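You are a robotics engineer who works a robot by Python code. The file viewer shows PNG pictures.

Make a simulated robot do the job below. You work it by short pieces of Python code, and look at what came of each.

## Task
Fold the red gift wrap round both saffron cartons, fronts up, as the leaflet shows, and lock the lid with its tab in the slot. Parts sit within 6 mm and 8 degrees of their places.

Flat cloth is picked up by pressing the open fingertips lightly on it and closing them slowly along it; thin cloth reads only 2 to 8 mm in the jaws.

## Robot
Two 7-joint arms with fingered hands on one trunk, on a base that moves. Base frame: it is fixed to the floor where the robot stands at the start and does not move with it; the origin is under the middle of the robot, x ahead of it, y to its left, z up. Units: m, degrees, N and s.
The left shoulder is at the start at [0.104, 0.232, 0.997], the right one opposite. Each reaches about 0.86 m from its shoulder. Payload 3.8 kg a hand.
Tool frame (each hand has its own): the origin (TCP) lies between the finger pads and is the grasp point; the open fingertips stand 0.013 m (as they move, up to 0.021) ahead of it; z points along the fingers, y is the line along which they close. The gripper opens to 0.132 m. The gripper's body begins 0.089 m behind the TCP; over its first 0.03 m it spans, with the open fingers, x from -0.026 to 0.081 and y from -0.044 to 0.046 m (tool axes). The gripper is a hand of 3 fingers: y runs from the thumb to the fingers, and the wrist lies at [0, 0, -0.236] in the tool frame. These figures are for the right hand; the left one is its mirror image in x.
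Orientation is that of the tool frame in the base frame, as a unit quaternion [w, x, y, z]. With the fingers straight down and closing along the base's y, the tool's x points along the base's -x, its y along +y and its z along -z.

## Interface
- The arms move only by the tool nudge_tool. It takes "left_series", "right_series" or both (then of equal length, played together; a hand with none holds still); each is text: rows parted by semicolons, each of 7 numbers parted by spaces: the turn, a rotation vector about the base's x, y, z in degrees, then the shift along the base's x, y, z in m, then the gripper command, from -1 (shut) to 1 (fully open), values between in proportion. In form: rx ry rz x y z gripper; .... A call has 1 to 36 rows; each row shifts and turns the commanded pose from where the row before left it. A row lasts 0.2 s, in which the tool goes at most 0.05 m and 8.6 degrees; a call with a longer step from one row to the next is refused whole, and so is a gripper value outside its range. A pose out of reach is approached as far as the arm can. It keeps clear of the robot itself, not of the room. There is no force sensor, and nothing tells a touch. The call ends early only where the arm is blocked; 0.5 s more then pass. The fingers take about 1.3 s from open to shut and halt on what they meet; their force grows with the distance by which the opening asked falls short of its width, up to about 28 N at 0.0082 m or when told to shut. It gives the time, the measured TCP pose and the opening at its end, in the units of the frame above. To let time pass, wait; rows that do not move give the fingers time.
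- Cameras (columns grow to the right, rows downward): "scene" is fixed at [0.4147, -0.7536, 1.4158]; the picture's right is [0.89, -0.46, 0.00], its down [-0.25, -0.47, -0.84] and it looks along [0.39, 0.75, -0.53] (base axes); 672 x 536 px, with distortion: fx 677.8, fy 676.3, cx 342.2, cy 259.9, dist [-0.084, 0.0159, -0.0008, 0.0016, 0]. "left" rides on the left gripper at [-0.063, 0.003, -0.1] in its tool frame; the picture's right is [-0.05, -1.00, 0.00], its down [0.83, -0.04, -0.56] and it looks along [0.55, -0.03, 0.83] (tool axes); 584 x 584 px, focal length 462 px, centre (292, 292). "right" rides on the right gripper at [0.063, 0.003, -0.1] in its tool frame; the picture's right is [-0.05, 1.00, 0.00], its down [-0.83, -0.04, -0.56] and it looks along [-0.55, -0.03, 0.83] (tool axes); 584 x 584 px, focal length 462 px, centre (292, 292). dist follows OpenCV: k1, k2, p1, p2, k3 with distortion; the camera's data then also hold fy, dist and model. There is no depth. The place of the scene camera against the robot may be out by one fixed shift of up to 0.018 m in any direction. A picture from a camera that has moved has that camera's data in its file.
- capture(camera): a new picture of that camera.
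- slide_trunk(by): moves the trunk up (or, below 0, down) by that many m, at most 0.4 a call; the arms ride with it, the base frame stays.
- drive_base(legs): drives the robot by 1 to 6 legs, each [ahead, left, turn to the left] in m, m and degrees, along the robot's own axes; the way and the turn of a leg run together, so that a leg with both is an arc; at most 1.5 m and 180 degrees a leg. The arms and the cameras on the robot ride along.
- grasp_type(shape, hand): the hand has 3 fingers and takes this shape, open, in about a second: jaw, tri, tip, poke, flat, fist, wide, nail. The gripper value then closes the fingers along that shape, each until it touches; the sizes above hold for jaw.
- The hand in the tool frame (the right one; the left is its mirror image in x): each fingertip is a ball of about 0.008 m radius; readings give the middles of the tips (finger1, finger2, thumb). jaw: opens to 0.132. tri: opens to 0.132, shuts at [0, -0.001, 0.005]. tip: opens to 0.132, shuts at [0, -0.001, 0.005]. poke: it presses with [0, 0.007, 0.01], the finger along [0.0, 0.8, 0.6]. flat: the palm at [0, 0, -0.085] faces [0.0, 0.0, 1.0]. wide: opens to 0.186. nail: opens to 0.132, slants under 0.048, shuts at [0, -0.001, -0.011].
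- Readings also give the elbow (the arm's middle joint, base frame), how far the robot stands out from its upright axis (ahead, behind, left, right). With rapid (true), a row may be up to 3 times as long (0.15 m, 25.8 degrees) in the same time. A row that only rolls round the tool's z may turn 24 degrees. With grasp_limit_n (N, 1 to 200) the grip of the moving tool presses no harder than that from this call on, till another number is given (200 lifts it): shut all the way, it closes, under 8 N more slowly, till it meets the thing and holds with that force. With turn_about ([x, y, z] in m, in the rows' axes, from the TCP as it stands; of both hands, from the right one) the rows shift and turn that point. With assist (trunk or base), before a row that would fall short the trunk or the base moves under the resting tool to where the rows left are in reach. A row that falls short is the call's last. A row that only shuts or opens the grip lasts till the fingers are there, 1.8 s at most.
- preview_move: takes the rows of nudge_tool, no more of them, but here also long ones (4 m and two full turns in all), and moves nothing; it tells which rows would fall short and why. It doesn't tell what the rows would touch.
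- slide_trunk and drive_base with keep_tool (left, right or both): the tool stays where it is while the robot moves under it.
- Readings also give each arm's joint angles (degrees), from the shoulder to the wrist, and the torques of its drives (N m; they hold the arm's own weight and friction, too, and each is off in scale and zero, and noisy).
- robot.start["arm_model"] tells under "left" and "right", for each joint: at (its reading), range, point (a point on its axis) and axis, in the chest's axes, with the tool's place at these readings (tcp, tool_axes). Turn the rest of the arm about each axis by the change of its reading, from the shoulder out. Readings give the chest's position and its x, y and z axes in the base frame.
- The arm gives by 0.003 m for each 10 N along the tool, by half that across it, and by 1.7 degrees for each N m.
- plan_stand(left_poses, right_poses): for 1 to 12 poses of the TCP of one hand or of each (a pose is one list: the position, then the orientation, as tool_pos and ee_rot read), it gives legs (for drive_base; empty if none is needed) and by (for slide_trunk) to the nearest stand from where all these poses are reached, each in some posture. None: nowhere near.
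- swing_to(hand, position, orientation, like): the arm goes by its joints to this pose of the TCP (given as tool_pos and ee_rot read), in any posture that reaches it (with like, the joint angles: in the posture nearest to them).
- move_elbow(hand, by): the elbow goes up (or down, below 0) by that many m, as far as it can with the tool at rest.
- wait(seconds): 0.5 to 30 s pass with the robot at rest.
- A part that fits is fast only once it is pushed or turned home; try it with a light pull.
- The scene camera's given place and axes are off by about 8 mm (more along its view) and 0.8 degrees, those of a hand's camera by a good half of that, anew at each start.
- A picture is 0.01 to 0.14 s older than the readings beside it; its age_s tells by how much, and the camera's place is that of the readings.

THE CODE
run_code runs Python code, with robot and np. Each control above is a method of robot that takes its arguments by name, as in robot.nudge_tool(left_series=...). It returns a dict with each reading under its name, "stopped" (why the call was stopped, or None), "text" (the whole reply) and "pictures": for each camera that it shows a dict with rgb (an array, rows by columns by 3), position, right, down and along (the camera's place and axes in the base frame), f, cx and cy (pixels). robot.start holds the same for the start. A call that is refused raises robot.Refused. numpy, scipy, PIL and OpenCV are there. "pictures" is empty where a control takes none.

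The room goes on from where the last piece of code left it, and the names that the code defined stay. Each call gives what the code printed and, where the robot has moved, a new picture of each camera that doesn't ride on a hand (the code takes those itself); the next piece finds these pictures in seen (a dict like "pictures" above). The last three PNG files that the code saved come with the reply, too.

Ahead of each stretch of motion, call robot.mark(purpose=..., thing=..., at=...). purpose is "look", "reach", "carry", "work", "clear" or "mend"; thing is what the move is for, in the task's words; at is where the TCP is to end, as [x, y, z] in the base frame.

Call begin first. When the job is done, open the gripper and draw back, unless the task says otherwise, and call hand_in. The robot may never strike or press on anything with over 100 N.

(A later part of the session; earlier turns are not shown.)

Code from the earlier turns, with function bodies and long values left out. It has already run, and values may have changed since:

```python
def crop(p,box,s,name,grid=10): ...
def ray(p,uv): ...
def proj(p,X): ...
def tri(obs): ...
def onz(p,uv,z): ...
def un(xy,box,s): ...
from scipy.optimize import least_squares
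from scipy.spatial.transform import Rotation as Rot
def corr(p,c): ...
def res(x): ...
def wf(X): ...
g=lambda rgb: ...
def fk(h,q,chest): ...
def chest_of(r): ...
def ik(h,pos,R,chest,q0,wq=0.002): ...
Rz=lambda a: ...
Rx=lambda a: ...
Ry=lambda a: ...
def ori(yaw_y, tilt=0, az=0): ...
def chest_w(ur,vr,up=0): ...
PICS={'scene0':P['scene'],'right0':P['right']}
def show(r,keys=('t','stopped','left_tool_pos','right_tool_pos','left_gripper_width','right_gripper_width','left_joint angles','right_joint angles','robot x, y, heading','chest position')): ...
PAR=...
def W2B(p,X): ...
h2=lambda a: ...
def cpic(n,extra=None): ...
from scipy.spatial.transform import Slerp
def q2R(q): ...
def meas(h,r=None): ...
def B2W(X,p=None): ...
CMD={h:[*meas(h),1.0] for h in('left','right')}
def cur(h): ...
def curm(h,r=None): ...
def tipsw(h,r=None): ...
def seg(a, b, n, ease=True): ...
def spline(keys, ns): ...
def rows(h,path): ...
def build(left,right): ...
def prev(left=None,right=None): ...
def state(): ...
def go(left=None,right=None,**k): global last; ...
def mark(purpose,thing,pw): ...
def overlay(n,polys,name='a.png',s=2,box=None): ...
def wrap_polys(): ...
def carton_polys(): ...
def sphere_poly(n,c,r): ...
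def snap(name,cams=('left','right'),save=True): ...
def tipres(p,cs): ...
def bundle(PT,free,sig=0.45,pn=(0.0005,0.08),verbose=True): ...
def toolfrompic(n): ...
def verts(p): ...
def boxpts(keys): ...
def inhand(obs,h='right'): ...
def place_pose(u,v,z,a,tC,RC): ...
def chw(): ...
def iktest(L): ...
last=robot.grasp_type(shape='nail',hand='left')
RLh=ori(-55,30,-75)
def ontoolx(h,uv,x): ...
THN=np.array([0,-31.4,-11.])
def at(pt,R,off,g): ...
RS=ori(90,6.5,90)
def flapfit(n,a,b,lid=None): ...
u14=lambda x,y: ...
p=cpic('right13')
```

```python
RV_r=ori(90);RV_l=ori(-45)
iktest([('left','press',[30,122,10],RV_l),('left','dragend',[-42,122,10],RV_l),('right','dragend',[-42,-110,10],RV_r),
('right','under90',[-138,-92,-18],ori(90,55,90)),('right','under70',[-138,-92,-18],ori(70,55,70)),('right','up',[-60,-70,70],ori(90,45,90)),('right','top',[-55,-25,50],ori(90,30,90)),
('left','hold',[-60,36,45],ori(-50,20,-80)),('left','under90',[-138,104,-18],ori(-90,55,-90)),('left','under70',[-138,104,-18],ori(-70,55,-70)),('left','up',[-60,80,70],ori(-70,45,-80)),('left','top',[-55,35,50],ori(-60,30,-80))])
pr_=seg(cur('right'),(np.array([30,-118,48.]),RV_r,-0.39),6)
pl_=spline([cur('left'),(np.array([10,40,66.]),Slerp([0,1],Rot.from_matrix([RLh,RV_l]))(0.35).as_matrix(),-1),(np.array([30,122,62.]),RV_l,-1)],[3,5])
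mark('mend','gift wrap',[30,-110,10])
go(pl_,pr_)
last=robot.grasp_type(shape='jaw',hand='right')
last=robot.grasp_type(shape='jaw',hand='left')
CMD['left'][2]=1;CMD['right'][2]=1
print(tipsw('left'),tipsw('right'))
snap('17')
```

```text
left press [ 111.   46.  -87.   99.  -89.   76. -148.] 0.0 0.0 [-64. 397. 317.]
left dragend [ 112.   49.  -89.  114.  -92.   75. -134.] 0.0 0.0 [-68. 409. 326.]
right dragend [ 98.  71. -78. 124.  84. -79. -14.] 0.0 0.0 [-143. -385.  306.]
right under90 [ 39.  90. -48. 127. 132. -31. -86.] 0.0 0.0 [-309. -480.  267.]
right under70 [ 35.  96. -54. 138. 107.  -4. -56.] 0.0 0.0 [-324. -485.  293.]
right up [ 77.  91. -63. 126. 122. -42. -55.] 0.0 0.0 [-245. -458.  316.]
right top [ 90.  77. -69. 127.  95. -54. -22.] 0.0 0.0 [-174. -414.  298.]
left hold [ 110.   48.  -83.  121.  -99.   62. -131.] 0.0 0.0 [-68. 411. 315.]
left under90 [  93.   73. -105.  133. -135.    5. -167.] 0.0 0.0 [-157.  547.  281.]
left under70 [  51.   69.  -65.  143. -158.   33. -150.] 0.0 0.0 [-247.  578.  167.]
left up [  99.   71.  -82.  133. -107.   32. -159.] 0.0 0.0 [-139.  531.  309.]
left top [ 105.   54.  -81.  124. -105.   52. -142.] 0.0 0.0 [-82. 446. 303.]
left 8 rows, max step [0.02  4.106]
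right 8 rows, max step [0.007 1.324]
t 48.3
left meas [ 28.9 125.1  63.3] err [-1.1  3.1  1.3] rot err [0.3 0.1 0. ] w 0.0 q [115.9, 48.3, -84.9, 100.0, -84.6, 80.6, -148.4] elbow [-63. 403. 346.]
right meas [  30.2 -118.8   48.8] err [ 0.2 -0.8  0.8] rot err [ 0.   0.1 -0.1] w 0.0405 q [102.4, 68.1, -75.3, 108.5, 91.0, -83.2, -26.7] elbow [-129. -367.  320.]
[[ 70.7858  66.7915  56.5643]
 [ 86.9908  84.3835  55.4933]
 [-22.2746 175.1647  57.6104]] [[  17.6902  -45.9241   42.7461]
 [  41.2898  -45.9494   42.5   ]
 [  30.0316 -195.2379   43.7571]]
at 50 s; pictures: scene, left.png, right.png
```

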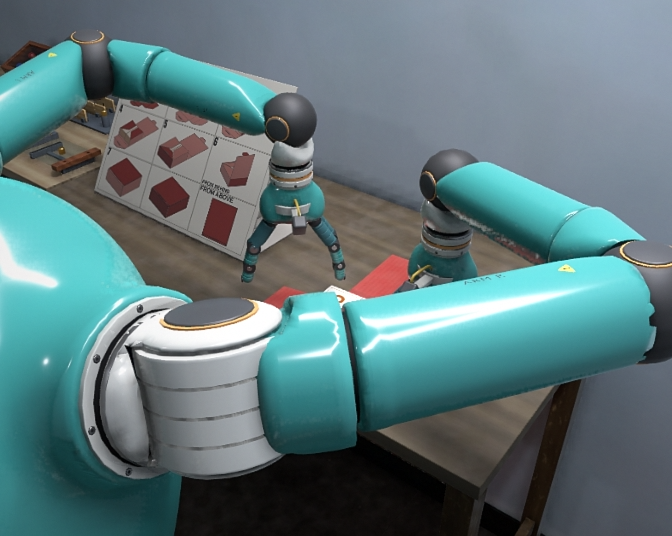

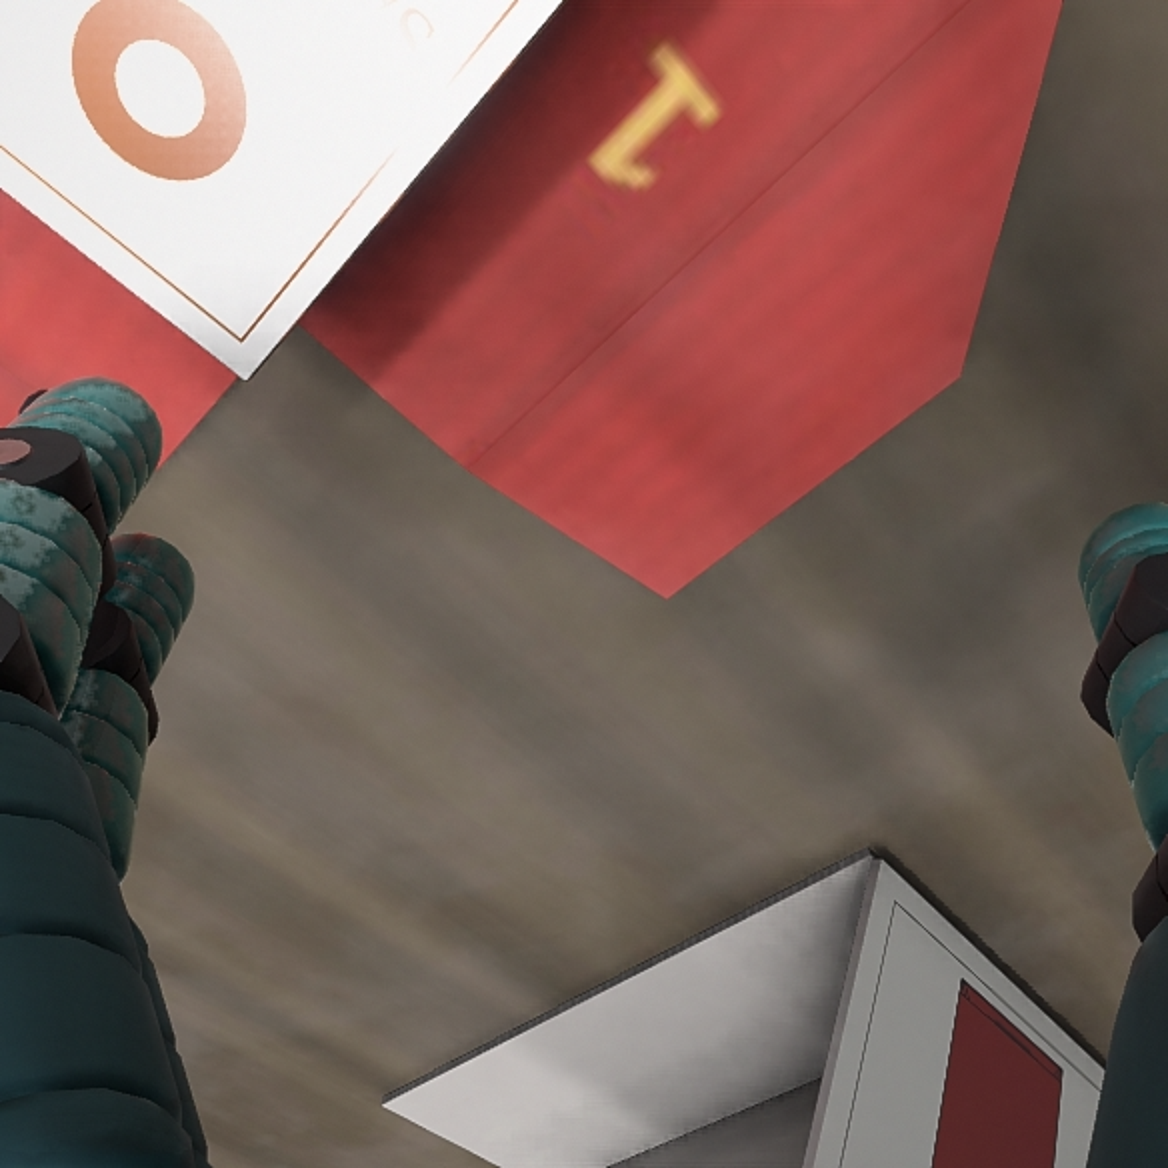

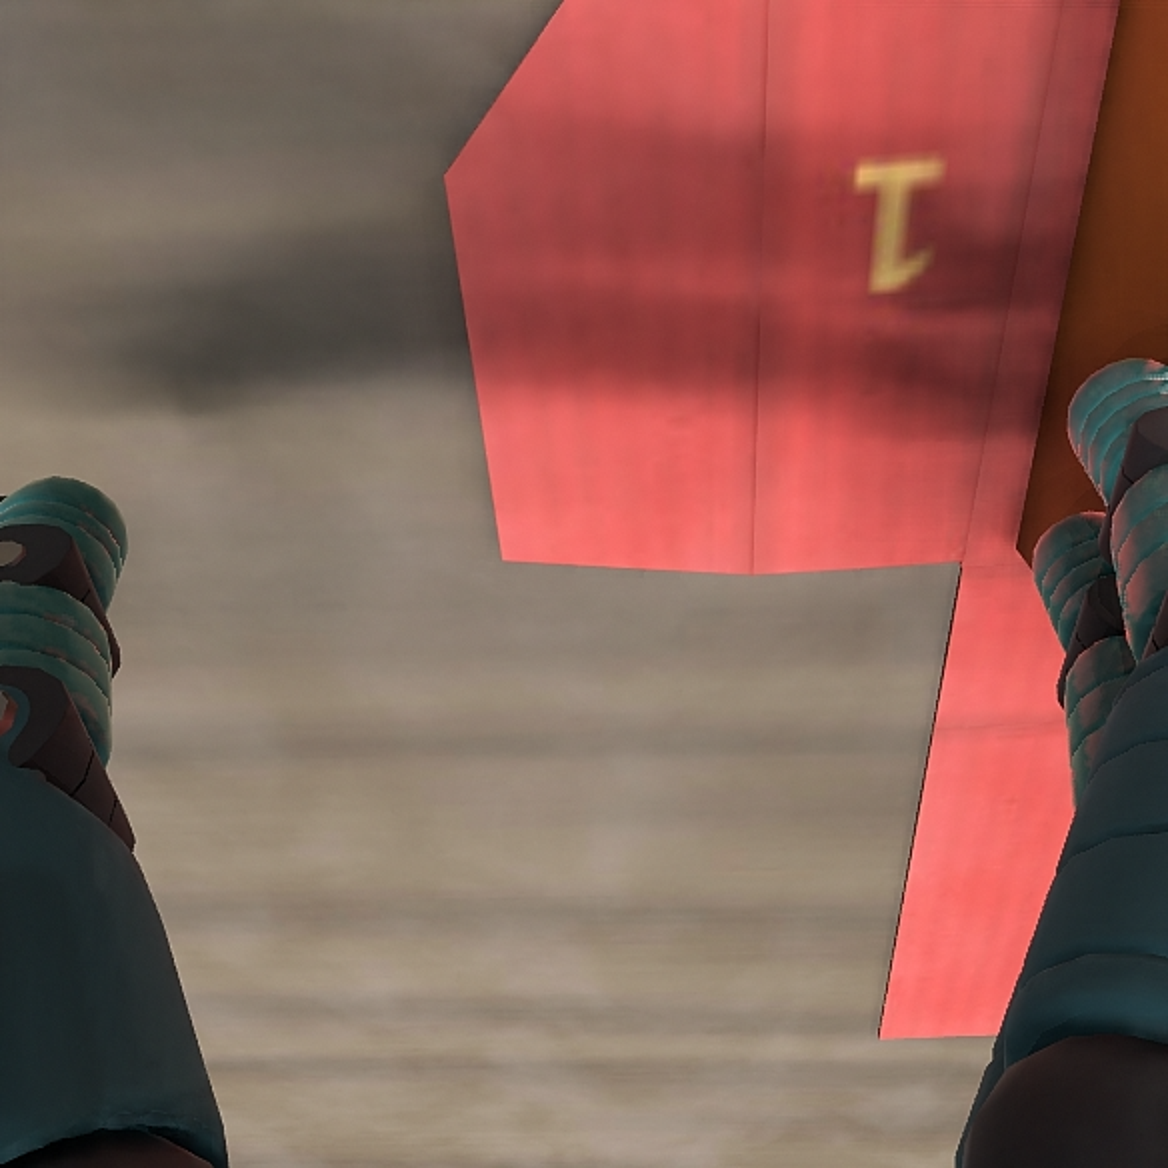

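```python
def oz(n,a,z=0): return np.round(B2W(onz(cpic(n),h2(a),(PAR['z']+z)/1000)),1)
n='right17'
print('RtF',oz(n,(444,178)),'RtB',oz(n,(503,560)),'RcB',oz(n,(752,574)),'bBR',oz(n,(962,562)),'lidR',oz(n,(881,1039)))
print('carton foot',oz(n,(1118,0)),oz(n,(1016,549)))
n='left17'
print('LtF',oz(n,(961,376)),'LtB',oz(n,(666,598)),'LcB',oz(n,(466,466)))
print('left carton top',oz(n,(247,381),37.5),oz(n,(560,0),37.5),oz(n,(0,188),37.5))
print(last['right_fingertips'],last['left_fingertips']);state()
```

```text
RtF [  -9.1 -140.4    0. ] RtB [  63.  -137.8    0. ] RcB [ 68.6 -87.2   0. ] bBR [ 67.4 -44.9   0. ] lidR [241.2 -38.1   0. ]
carton foot [-28.7 -39.9   0. ] [ 64.8 -34.6   0. ]
LtF [-18.2 165.    0. ] LtB [ 53.  167.1   0. ] LcB [ 62.  117.1   0. ]
left carton top [58.8 77.1 37.5] [-4.6 73.4 37.5] [61.  41.  37.5]
[[0.0121, 0.0741, 0.0048], [-0.0115, 0.0741, 0.005], [-0.0004, -0.0752, 0.0037]] [[-0.0116, 0.0689, 0.0061], [0.0123, 0.068, 0.0072], [-0.0003, -0.0735, 0.0053]]
left meas [ 30.1 123.6  62.8] err [0.1 1.6 0.8] rot err [0.1 0.  0.2] w 0.126 q [115.9, 48.3, -84.8, 100.0, -84.6, 80.5, -148.3] elbow [-63. 403. 346.]
right meas [  29.7 -120.    47.5] err [-0.3 -2.  -0.5] rot err [ 0.   0.1 -0.1] w 0.132 q [102.4, 68.1, -75.4, 108.5, 91.0, -83.3, -26.7] elbow [-130. -368.  319.]
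at 50 s; pictures: none, as the robot has not moved
```

```python
g30=2*0.030/0.132-1
mark('mend','saffron cartons',[4,104,32])
c=cur('right');cl_=cur('left')
pr_=spline([c,(c[0]+[0,0,2],RV_r,0.2),(np.array([31,-110,38.]),RV_r,g30),(np.array([32,-100,24.]),RV_r,g30)],[2,3,3])
pl_=spline([cl_,(cl_[0]+[-4,0,0],RV_l,0.2),(np.array([10,118,50.]),RV_l,g30),(np.array([2,114,33.]),RV_l,g30)],[2,3,3])
go(pl_,pr_,grasp_limit_n=20);print(last['right_fingertips'],last['left_fingertips']);print(tipsw('left'),tipsw('right'));snap('18')
```

```text
left 8 rows, max step [0.008 0.   ]
right 8 rows, max step [0.006 0.   ]
t 52.2
left meas [  2.9 115.1  34.1] err [0.9 1.1 1.1] rot err [ 0.  -0.1  0.2] w 0.0312 q [114.2, 47.2, -87.1, 105.1, -87.8, 77.2, -142.2] elbow [-65. 402. 337.]
right meas [  31.5 -101.1   23.5] err [-0.5 -1.1 -0.5] rot err [ 0.   0.2 -0.1] w 0.0334 q [100.6, 64.1, -76.5, 107.0, 88.1, -81.6, -24.6] elbow [-120. -354.  304.]
[[0.0123, 0.0207, 0.005], [-0.0117, 0.0211, 0.0053], [0.0005, -0.0276, 0.0042]] [[-0.0122, 0.0193, 0.0037], [0.0119, 0.0192, 0.0044], [-0.0002, -0.0262, 0.0026]]
[[  8.0343  92.7945  30.3927]
 [ 24.9495 109.9628  29.732 ]
 [-15.7902 133.3742  31.46  ]] [[  19.1937  -80.3945   18.5564]
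 [  43.1928  -80.0201   18.163 ]
 [  30.9447 -128.7078   19.2685]]
at 52 s; pictures: scene, left.png, right.png
```

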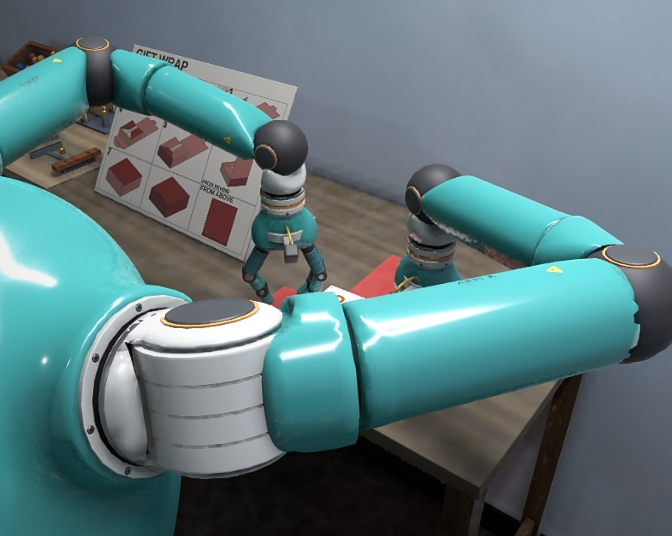

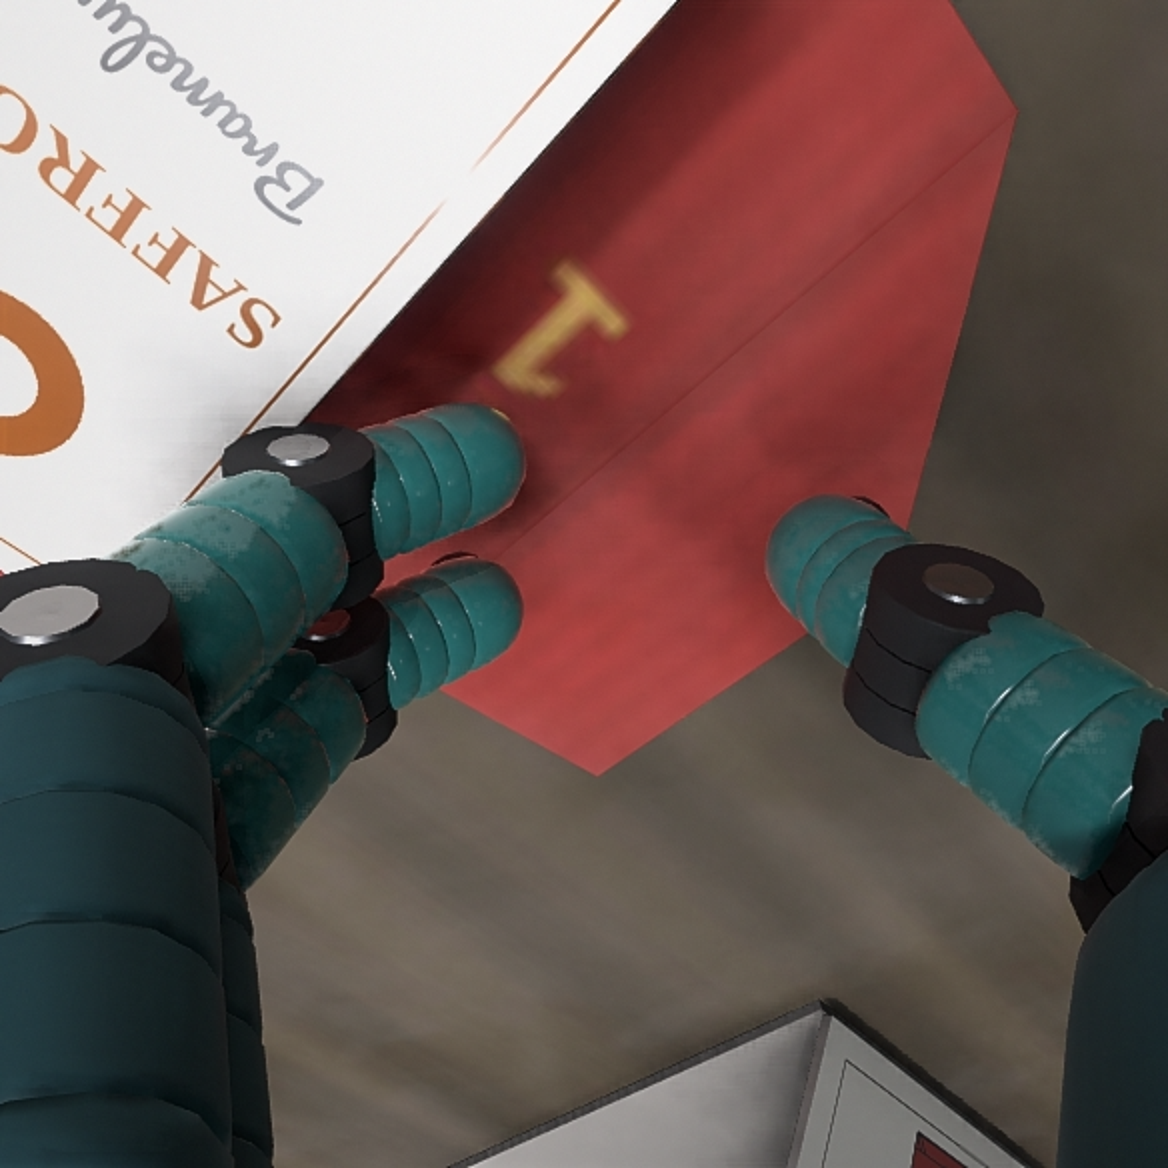

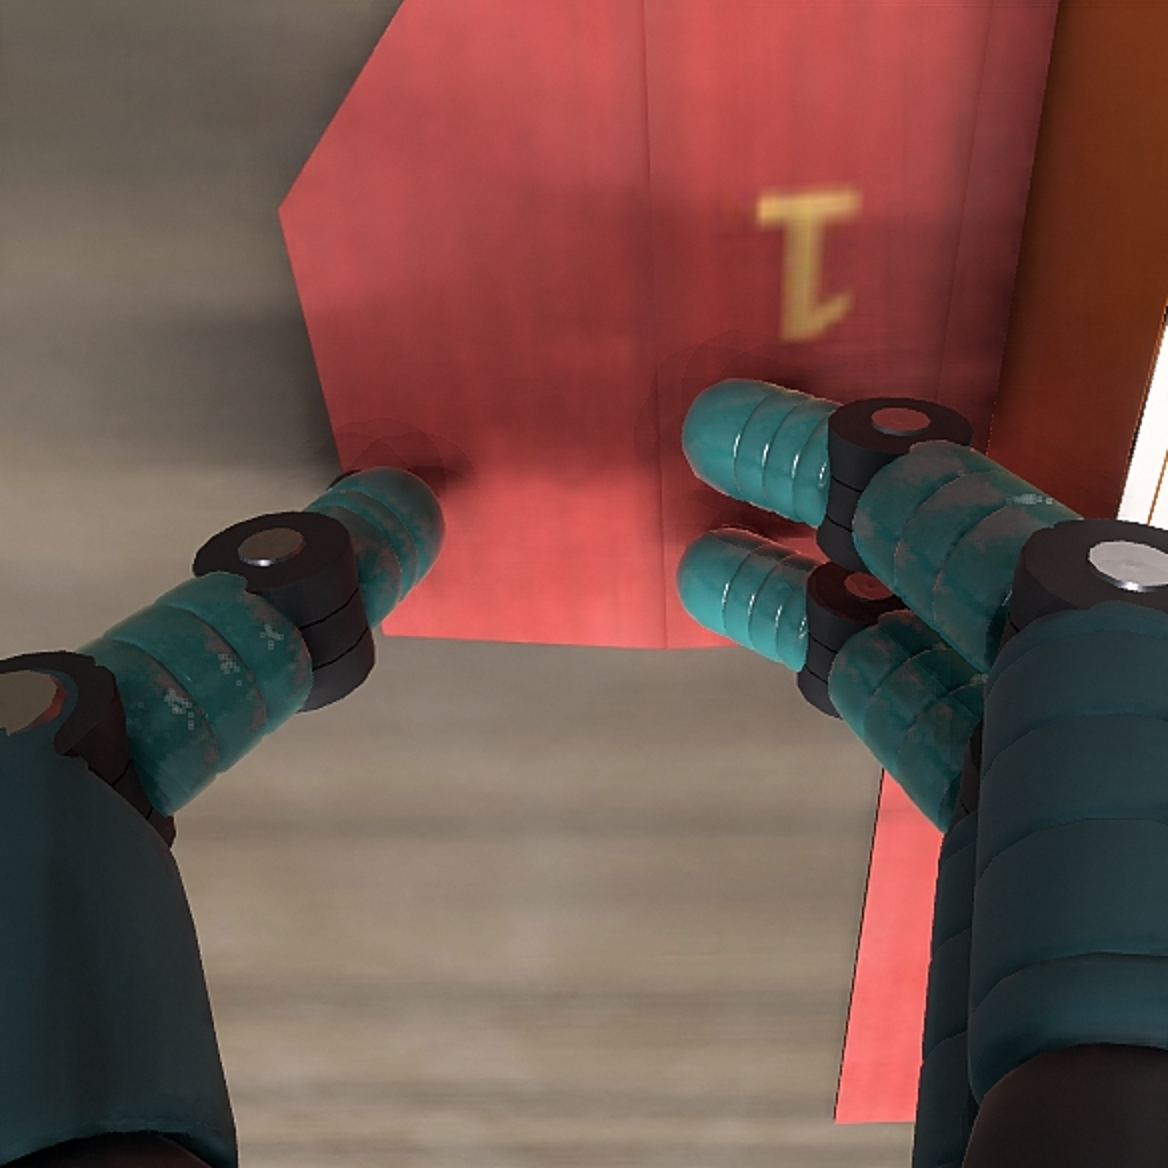

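```python
print('R g30: thumb pin',ontoolx('right',h2((270,546)),8),'mid',ontoolx('right',h2((12,697)),10),'f1 pin',ontoolx('right',h2((900,419)),20),'f1 mid',ontoolx('right',h2((1137,563)),21))
print('L g30: thumb pin',ontoolx('left',h2((958,582)),-8),'f1 pin',ontoolx('left',h2((298,448)),-20),'f1 mid',ontoolx('left',h2((47,613)),-21))
print('R 117: thumb pin',ontoolx('right',h2((22,553)),8), 'open',ontoolx('right',h2((3,552)),8))
n='right18'
print('RtF',oz(n,(278,211)),'RtB',oz(n,(383,636)),'RcB',oz(n,(667,649)),'lidR',oz(n,(835,1121)))
print('carton foot',oz(n,(1058,0)),oz(n,(992,415)),'top',oz(n,(1168,305),37.5),oz(n,(1119,515),37.5),'crease',oz(n,(992,0)),oz(n,(940,385)))
n='left18'
print('LcF',oz(n,(1017,108)),'LtB',oz(n,(598,776)))
print('left carton top',oz(n,(682,0),37.5),oz(n,(305,423),37.5))
```

```text
R g30: thumb pin [  8.     -38.3692 -11.3857] mid [ 10.     -54.1817 -41.0797] f1 pin [20.     37.6123 -7.8273] f1 mid [ 21.      48.2904 -41.2646]
L g30: thumb pin [ -8.     -37.9732 -11.1959] f1 pin [-20.      36.6373  -8.5083] f1 mid [-21.      47.4043 -41.3777]
R 117: thumb pin [  8.     -69.585  -10.9149] open [  8.     -72.2041 -10.504 ]
RtF [  -8.4 -141.     0. ] RtB [  64.  -138.8    0. ] RcB [ 69.2 -87.8   0. ] lidR [239.3 -39.9   0. ]
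carton foot [-28.2 -40.9   0. ] [ 25.9 -38.1   0. ] top [ -2.5 -39.3  37.5] [ 22.3 -37.5  37.5] crease [-28.5 -48.8   0. ] [ 20.6 -46.9   0. ]
LcF [-69.6 113.1   0. ] LtB [ 50.4 166.8   0. ]
left carton top [-43.1  72.1  37.5] [13.1 75.  37.5]
at 52 s; pictures: none, as the robot has not moved
```

```python
mark('mend','saffron cartons',[-9,112,22])
pr_=spline([cur('right'),(np.array([32,-100,12.5]),RV_r,g30)],[3]);pr_+=[pr_[-1]]*4
pl_=spline([cur('left'),(np.array([-5,119.5,30.]),RV_l,g30),(np.array([-9,119,22.]),RV_l,g30),(np.array([-9,112.2,22.]),RV_l,g30)],[2,2,3])
go(pl_,pr_);print(last['right_fingertips'],last['left_fingertips']);snap('19')
```

```text
left 7 rows, max step [0.006 0.   ]
right 7 rows, max step [0.004 0.   ]
t 54.0
left meas [ -9.8 113.6  23.5] err [-0.8  1.4  1.5] rot err [0.  0.  0.2] w 0.0293 q [113.3, 46.7, -87.7, 106.8, -89.4, 76.5, -140.0] elbow [-64. 397. 332.]
right meas [ 32.5 -98.8  15.6] err [0.5 1.2 3.1] rot err [-0.2  0.  -0.2] w 0.029 q [99.9, 63.4, -76.8, 106.5, 87.2, -81.1, -24.4] elbow [-118. -351.  301.]
[[0.0118, 0.0234, 0.0054], [-0.0121, 0.023, 0.0049], [0.0001, -0.0242, 0.0039]] [[-0.0123, 0.0217, 0.0055], [0.0121, 0.0234, 0.0057], [0.0004, -0.0244, 0.0039]]
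at 54 s; pictures: scene, left.png, right.png
```

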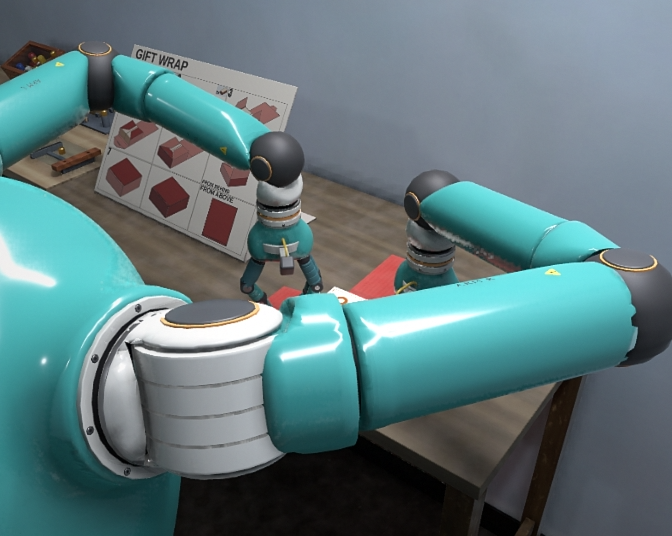

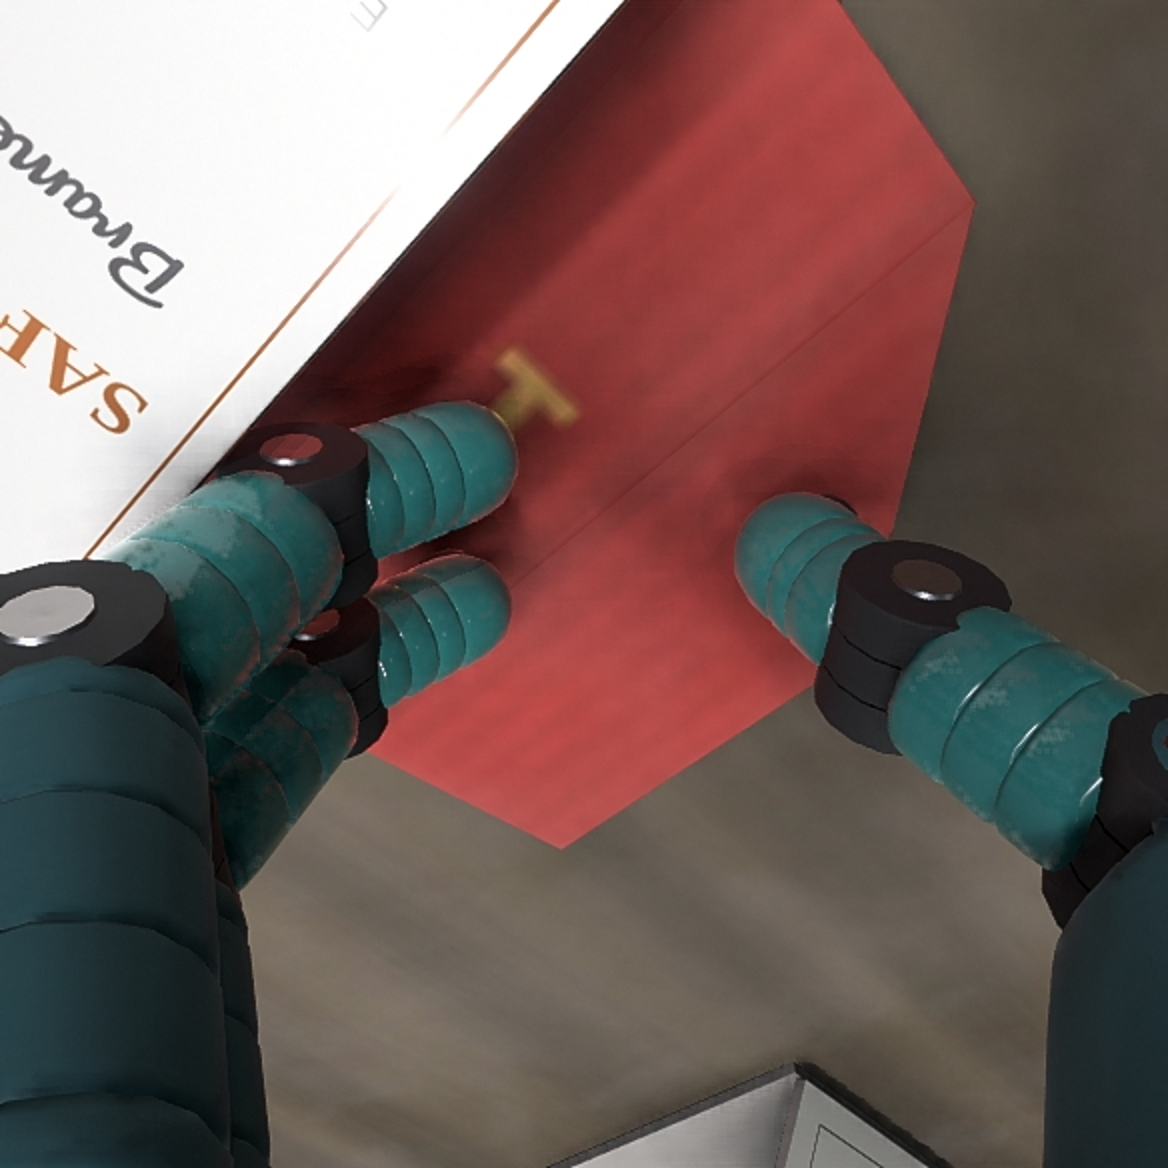

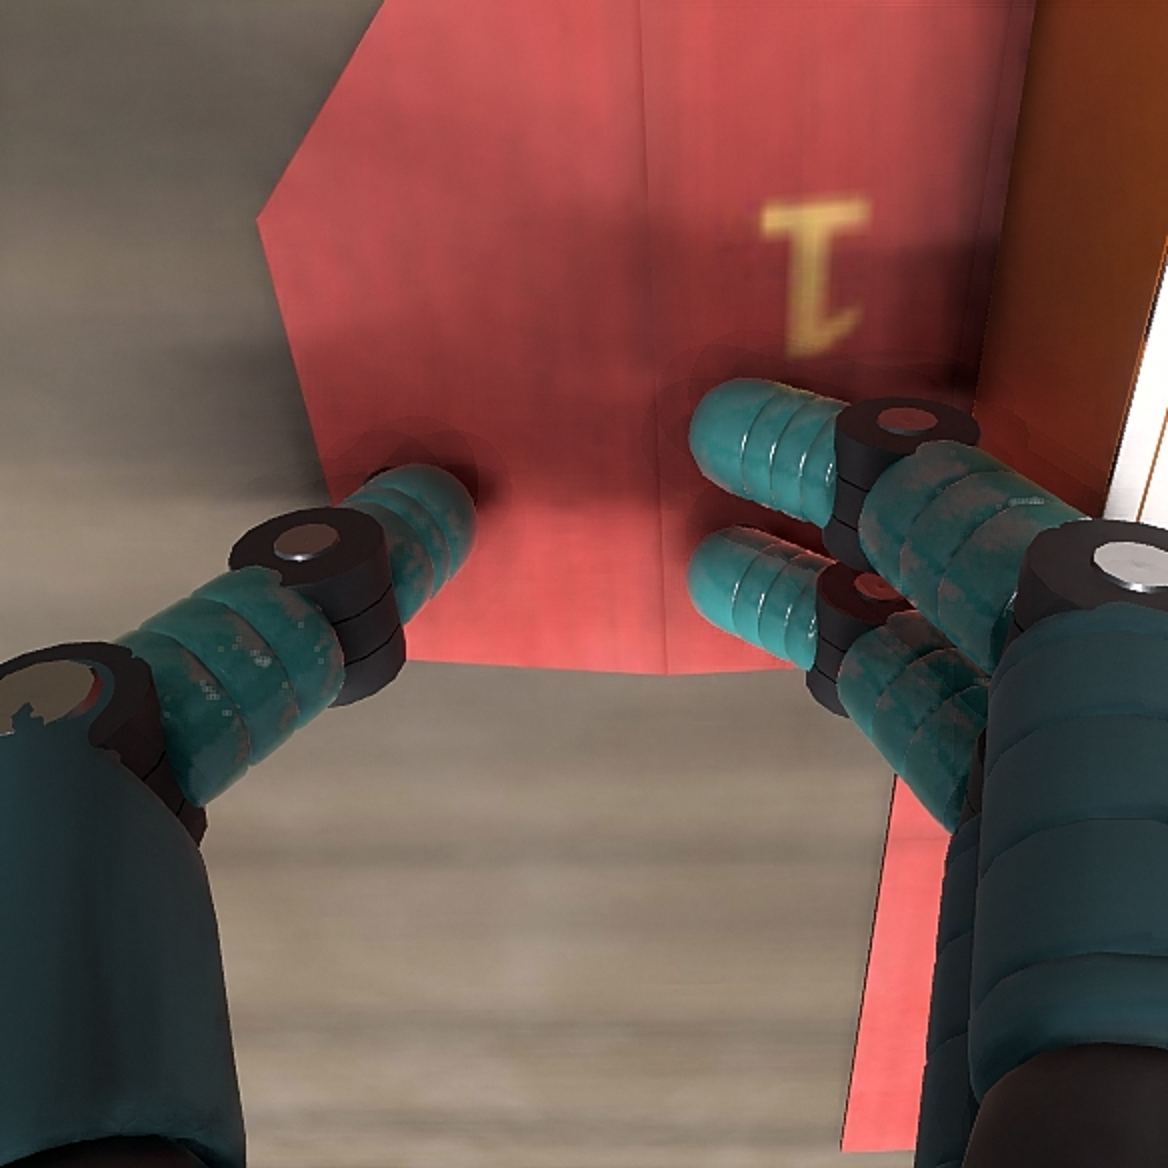

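```python
n='right19'
print('RtF',oz(n,(256,220)),'RcB',oz(n,(667,675)),'lidR',oz(n,(841,1152)))
print('carton foot',oz(n,(1035,0)),oz(n,(977,390)),'top',oz(n,(1168,240),37.5),oz(n,(1106,515),37.5),'crease',oz(n,(1014,0)),oz(n,(966,330)))
n='left19'
print('LcF',oz(n,(974,203)),'LtB',oz(n,(562,850)))
print('left carton top',oz(n,(626,0),37.5),oz(n,(215,468),37.5))
crop(g(PICS['right19']['rgb']),(450,0,560,200),5,'a.png')
print(toolfrompic('right19')[0],toolfrompic('left19')[0])
```

```text
RtF [  -9.6 -140.     0. ] RcB [ 68.2 -87.    0. ] lidR [239.3 -38.9   0. ]
carton foot [-29.1 -45.4   0. ] [ 17.9 -43.2   0. ] top [-11.6 -44.4  37.5] [ 17.1 -42.4  37.5] crease [-29.2 -47.8   0. ] [  9.1 -46.3   0. ]
LcF [-69.2 113.4   0. ] LtB [ 52.3 168.2   0. ]
left carton top [-50.2  65.9  37.5] [ 8.1 68.6 37.5]
[ 30.6781 -99.3981  16.5341] [ -9.2554 113.5399  24.1583]
at 54 s; pictures: a.png
```

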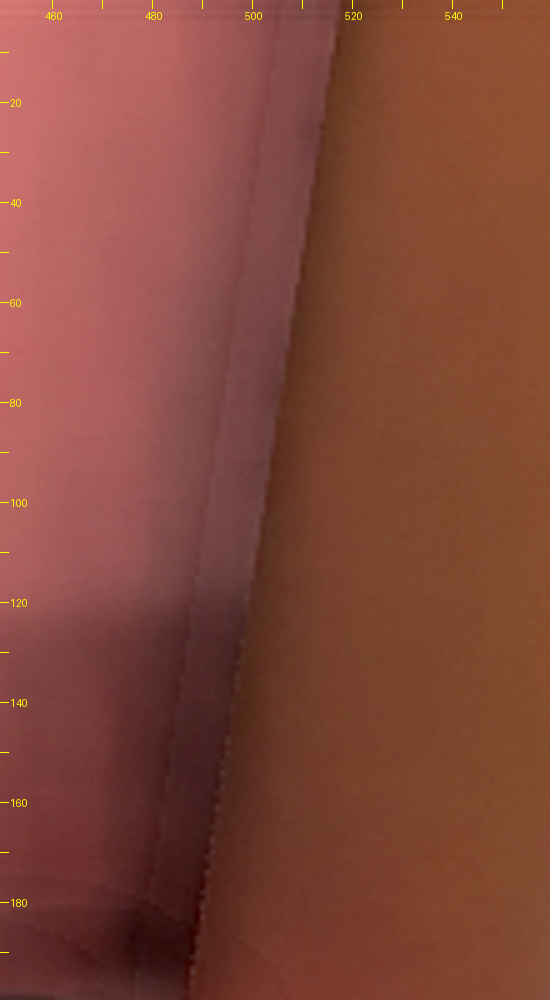

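```python
WP=np.array([-0.8,13.,2.1])
def wp(X,w=None):
    w=WP if w is None else w
    return np.asarray(X,float)@Rz(w[2]).T+np.array([w[0],w[1],0])
def iwp(X,w=None):
    w=WP if w is None else w
    return (np.asarray(X,float)-np.array([w[0],w[1],0]))@Rz(w[2])
mark('reach','gift wrap',[18,127,12])
pl_=spline([cur('left'),(np.array([0,122,22.]),RV_l,g30),(np.array([17,126,18.]),RV_l,g30),(np.array([18,126,11.8]),RV_l,g30)],[2,2,2])
go(pl_,None)
W1=np.array([-72,9.,0])
def carried(h,w0,w1,n):
    c=cur(h);q=iwp(c[0],w0);out=[]
    for i in range(1,n+1):
        t=i/n;t=0.5*t+0.5*(3*t*t-2*t**3);w=w0+(w1-w0)*t
        out.append((wp(q,w),Rz(w[2]-w0[2])@c[1],c[2]))
    return out
pl_,pr_=carried('left',WP,W1,10),carried('right',WP,W1,10)
mark('work','gift wrap',pr_[-1][0])
go(pl_,pr_);print(last['right_fingertips'],last['left_fingertips']);snap('20')
```

```text
left 6 rows, max step [0.01 0.  ]
t 55.7
left meas [ 17.8 125.9  15.7] err [-0.2 -0.1  3.9] rot err [ 0.  -0.1  0. ] w 0.0297 q [111.9, 47.3, -87.7, 101.9, -89.4, 76.1, -145.9] elbow [-68. 404. 322.]
right meas [ 32.5 -98.5  15.5] err [0.5 1.5 3. ] rot err [ 0.   0.  -0.2] w 0.0305 q [99.8, 63.5, -76.7, 106.5, 87.2, -80.8, -24.5] elbow [-116. -354.  299.]
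left 10 rows, max step [0.008 0.26 ]
right 10 rows, max step [0.009 0.26 ]
t 58.2
left meas [-46.5 121.2  15. ] err [ 2.6 -0.   3.2] rot err [-0.3 -0.2  0.2] w 0.0306 q [113.2, 49.0, -88.9, 115.9, -92.0, 75.1, -135.1] elbow [-69. 409. 328.]
right meas [ -41.4 -105.    15.7] err [2.  0.2 3.2] rot err [ 0.2 -0.3 -0.2] w 0.0296 q [98.5, 70.3, -77.2, 124.1, 84.8, -79.6, -11.2] elbow [-138. -382.  306.]
[[0.0118, 0.0234, 0.0054], [-0.0121, 0.023, 0.0049], [0.0001, -0.0242, 0.0039]] [[-0.0127, 0.0224, 0.0049], [0.012, 0.022, 0.0036], [0.0004, -0.0244, 0.0039]]
at 58 s; pictures: scene, left.png, right.png
```

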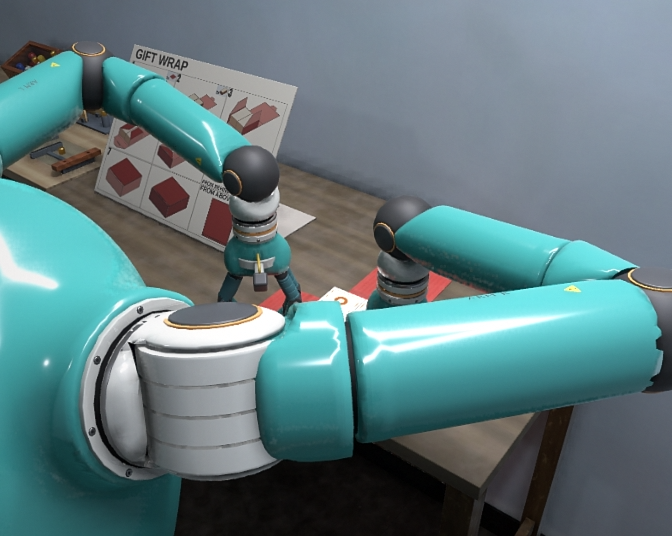

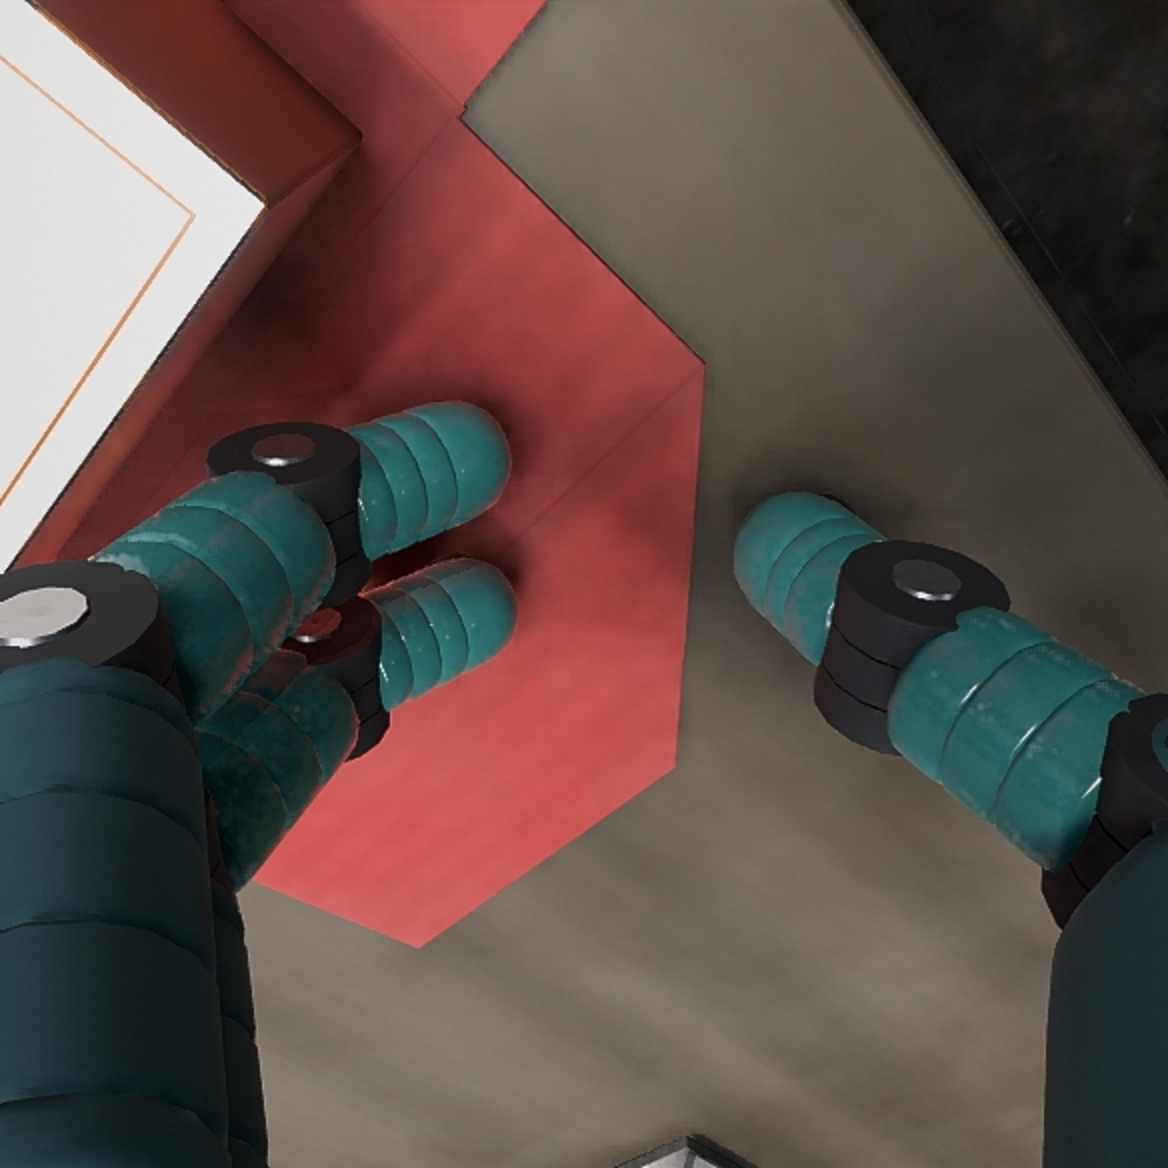

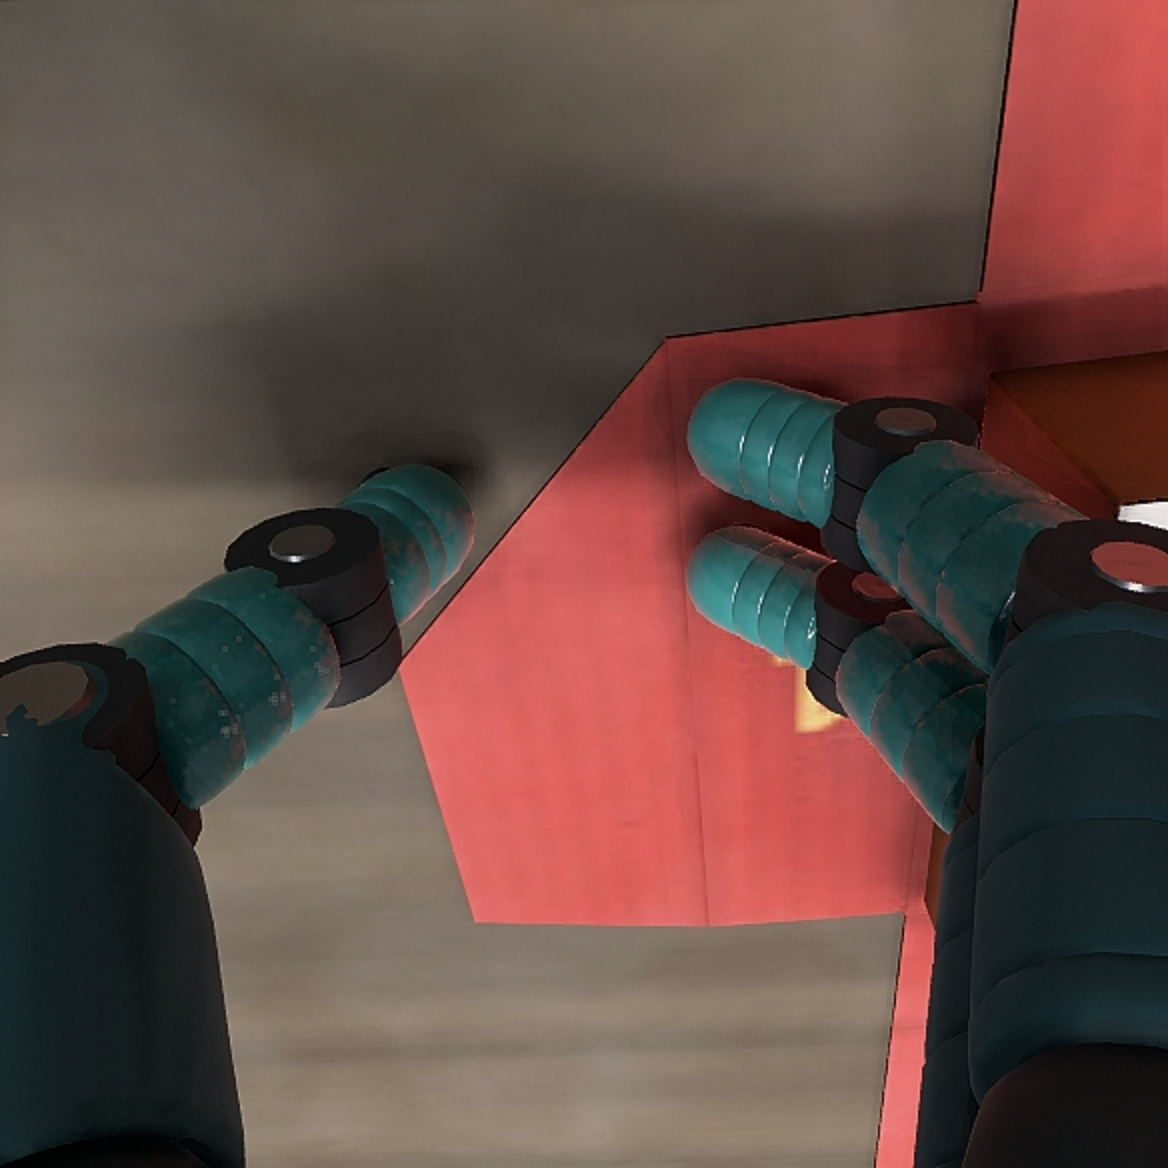

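```python
def fitWP(obs):
    V=verts(PAR);A=np.array([V[k] for n,k,a in obs]);B=np.array([B2W(onz(cpic(n),h2(a),PAR['z']/1000)) for n,k,a in obs])
    s=least_squares(lambda w:(wp(A,w)-B)[:,:2].ravel(),WP);print('WP',np.round(s.x,1),'rms',round(float(np.sqrt(np.mean(s.fun**2))),2));return s.x
WP=fitWP([('right20','RcF',(665,338)),('right20','RtB',(475,921)),('right20','RcB',(708,926)),('right20','bFR',(978,302)),('left20','LcF',(705,364)),('left20','LtF',(676,767)),('left20','LtB',(420,947)),('left20','bFL',(461,117))])
print('carton front corners (wrap)',iwp(oz('left20',(361,135))),iwp(oz('right20',(992,376))))
FO=np.array([0,74.3,5.])
Rr=ori(90,3,-90);Rl=ori(-45,3,135)
def fin(pt,R,g): return at(wp(pt),R,FO,g)
tr=fin([38,-88,5.7],Rr,1);tl=fin([36,97,4.8],Rl,1)
c=cur('right');cl_=cur('left')
pr_=spline([c,(c[0]+[6,-10,16],c[1],c[2]),(tr[0]+[-6,0,18],Rr,1),(tr[0]+[0,0,9],Rr,1),tr],[2,4,2,2])
pl_=spline([cl_,(cl_[0]+[-2,8,16],cl_[1],cl_[2]),(tl[0]+[-3,0,18],Rl,1),(tl[0]+[0,0,9],Rl,1),tl],[2,4,2,2])
print(tr[0],tl[0])
mark('mend','gift wrap',tr[0])
go(pl_,pr_);print(last['right_fingertips'],last['left_fingertips'])
pl_,pr_=carried('left',WP,W1,10),carried('right',WP,W1,10)
mark('work','gift wrap',pr_[-1][0])
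go(pl_[:3],pr_[:3]);snap('21')
```

```text
WP [-1.2 13.2  2. ] rms 0.26
carton front corners (wrap) [-56.7035  53.9423   0.    ] [-54.6143 -57.3      0.    ]
[  39.8367 -147.3606   14.5817] [-20.949  163.6722  13.6817]
left 10 rows, max step [0.014 0.915]
right 10 rows, max step [0.025 0.915]
t 60.7
left meas [-22.  163.9  16.3] err [-1.   0.2  2.6] rot err [-0.2 -0.3  0. ] w 0.1303 q [111.7, 54.2, -88.7, 112.3, -89.0, 77.0, -142.6] elbow [-81. 438. 331.]
right meas [  40.3 -146.7   16.2] err [0.5 0.6 1.6] rot err [ 0.6 -0.1 -0.2] w 0.132 q [99.7, 68.5, -77.7, 105.5, 87.5, -81.4, -30.1] elbow [-132. -373.  307.]
[[0.0121, 0.074, 0.0051], [-0.0122, 0.0746, 0.0062], [-0.0001, -0.0747, 0.0049]] [[-0.0117, 0.075, 0.0049], [0.012, 0.0743, 0.0048], [0.0, -0.0737, 0.0041]]
left 3 rows, max step [0.007 0.214]
right 3 rows, max step [0.008 0.214]
t 61.7
left meas [-36.2 163.4  16.2] err [1.7 0.7 2.5] rot err [-0.2 -0.6  0.3] w 0.1303 q [111.7, 54.6, -88.7, 115.8, -89.9, 77.0, -139.6] elbow [-79. 441. 332.]
right meas [  21.4 -150.2   17.5] err [ 1.2 -1.4  2.9] rot err [ 0.4  0.1 -0.6] w 0.1309 q [99.0, 70.5, -77.5, 110.2, 87.0, -81.4, -26.6] elbow [-140. -386.  307.]
at 62 s; pictures: scene, left.png, right.png
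```

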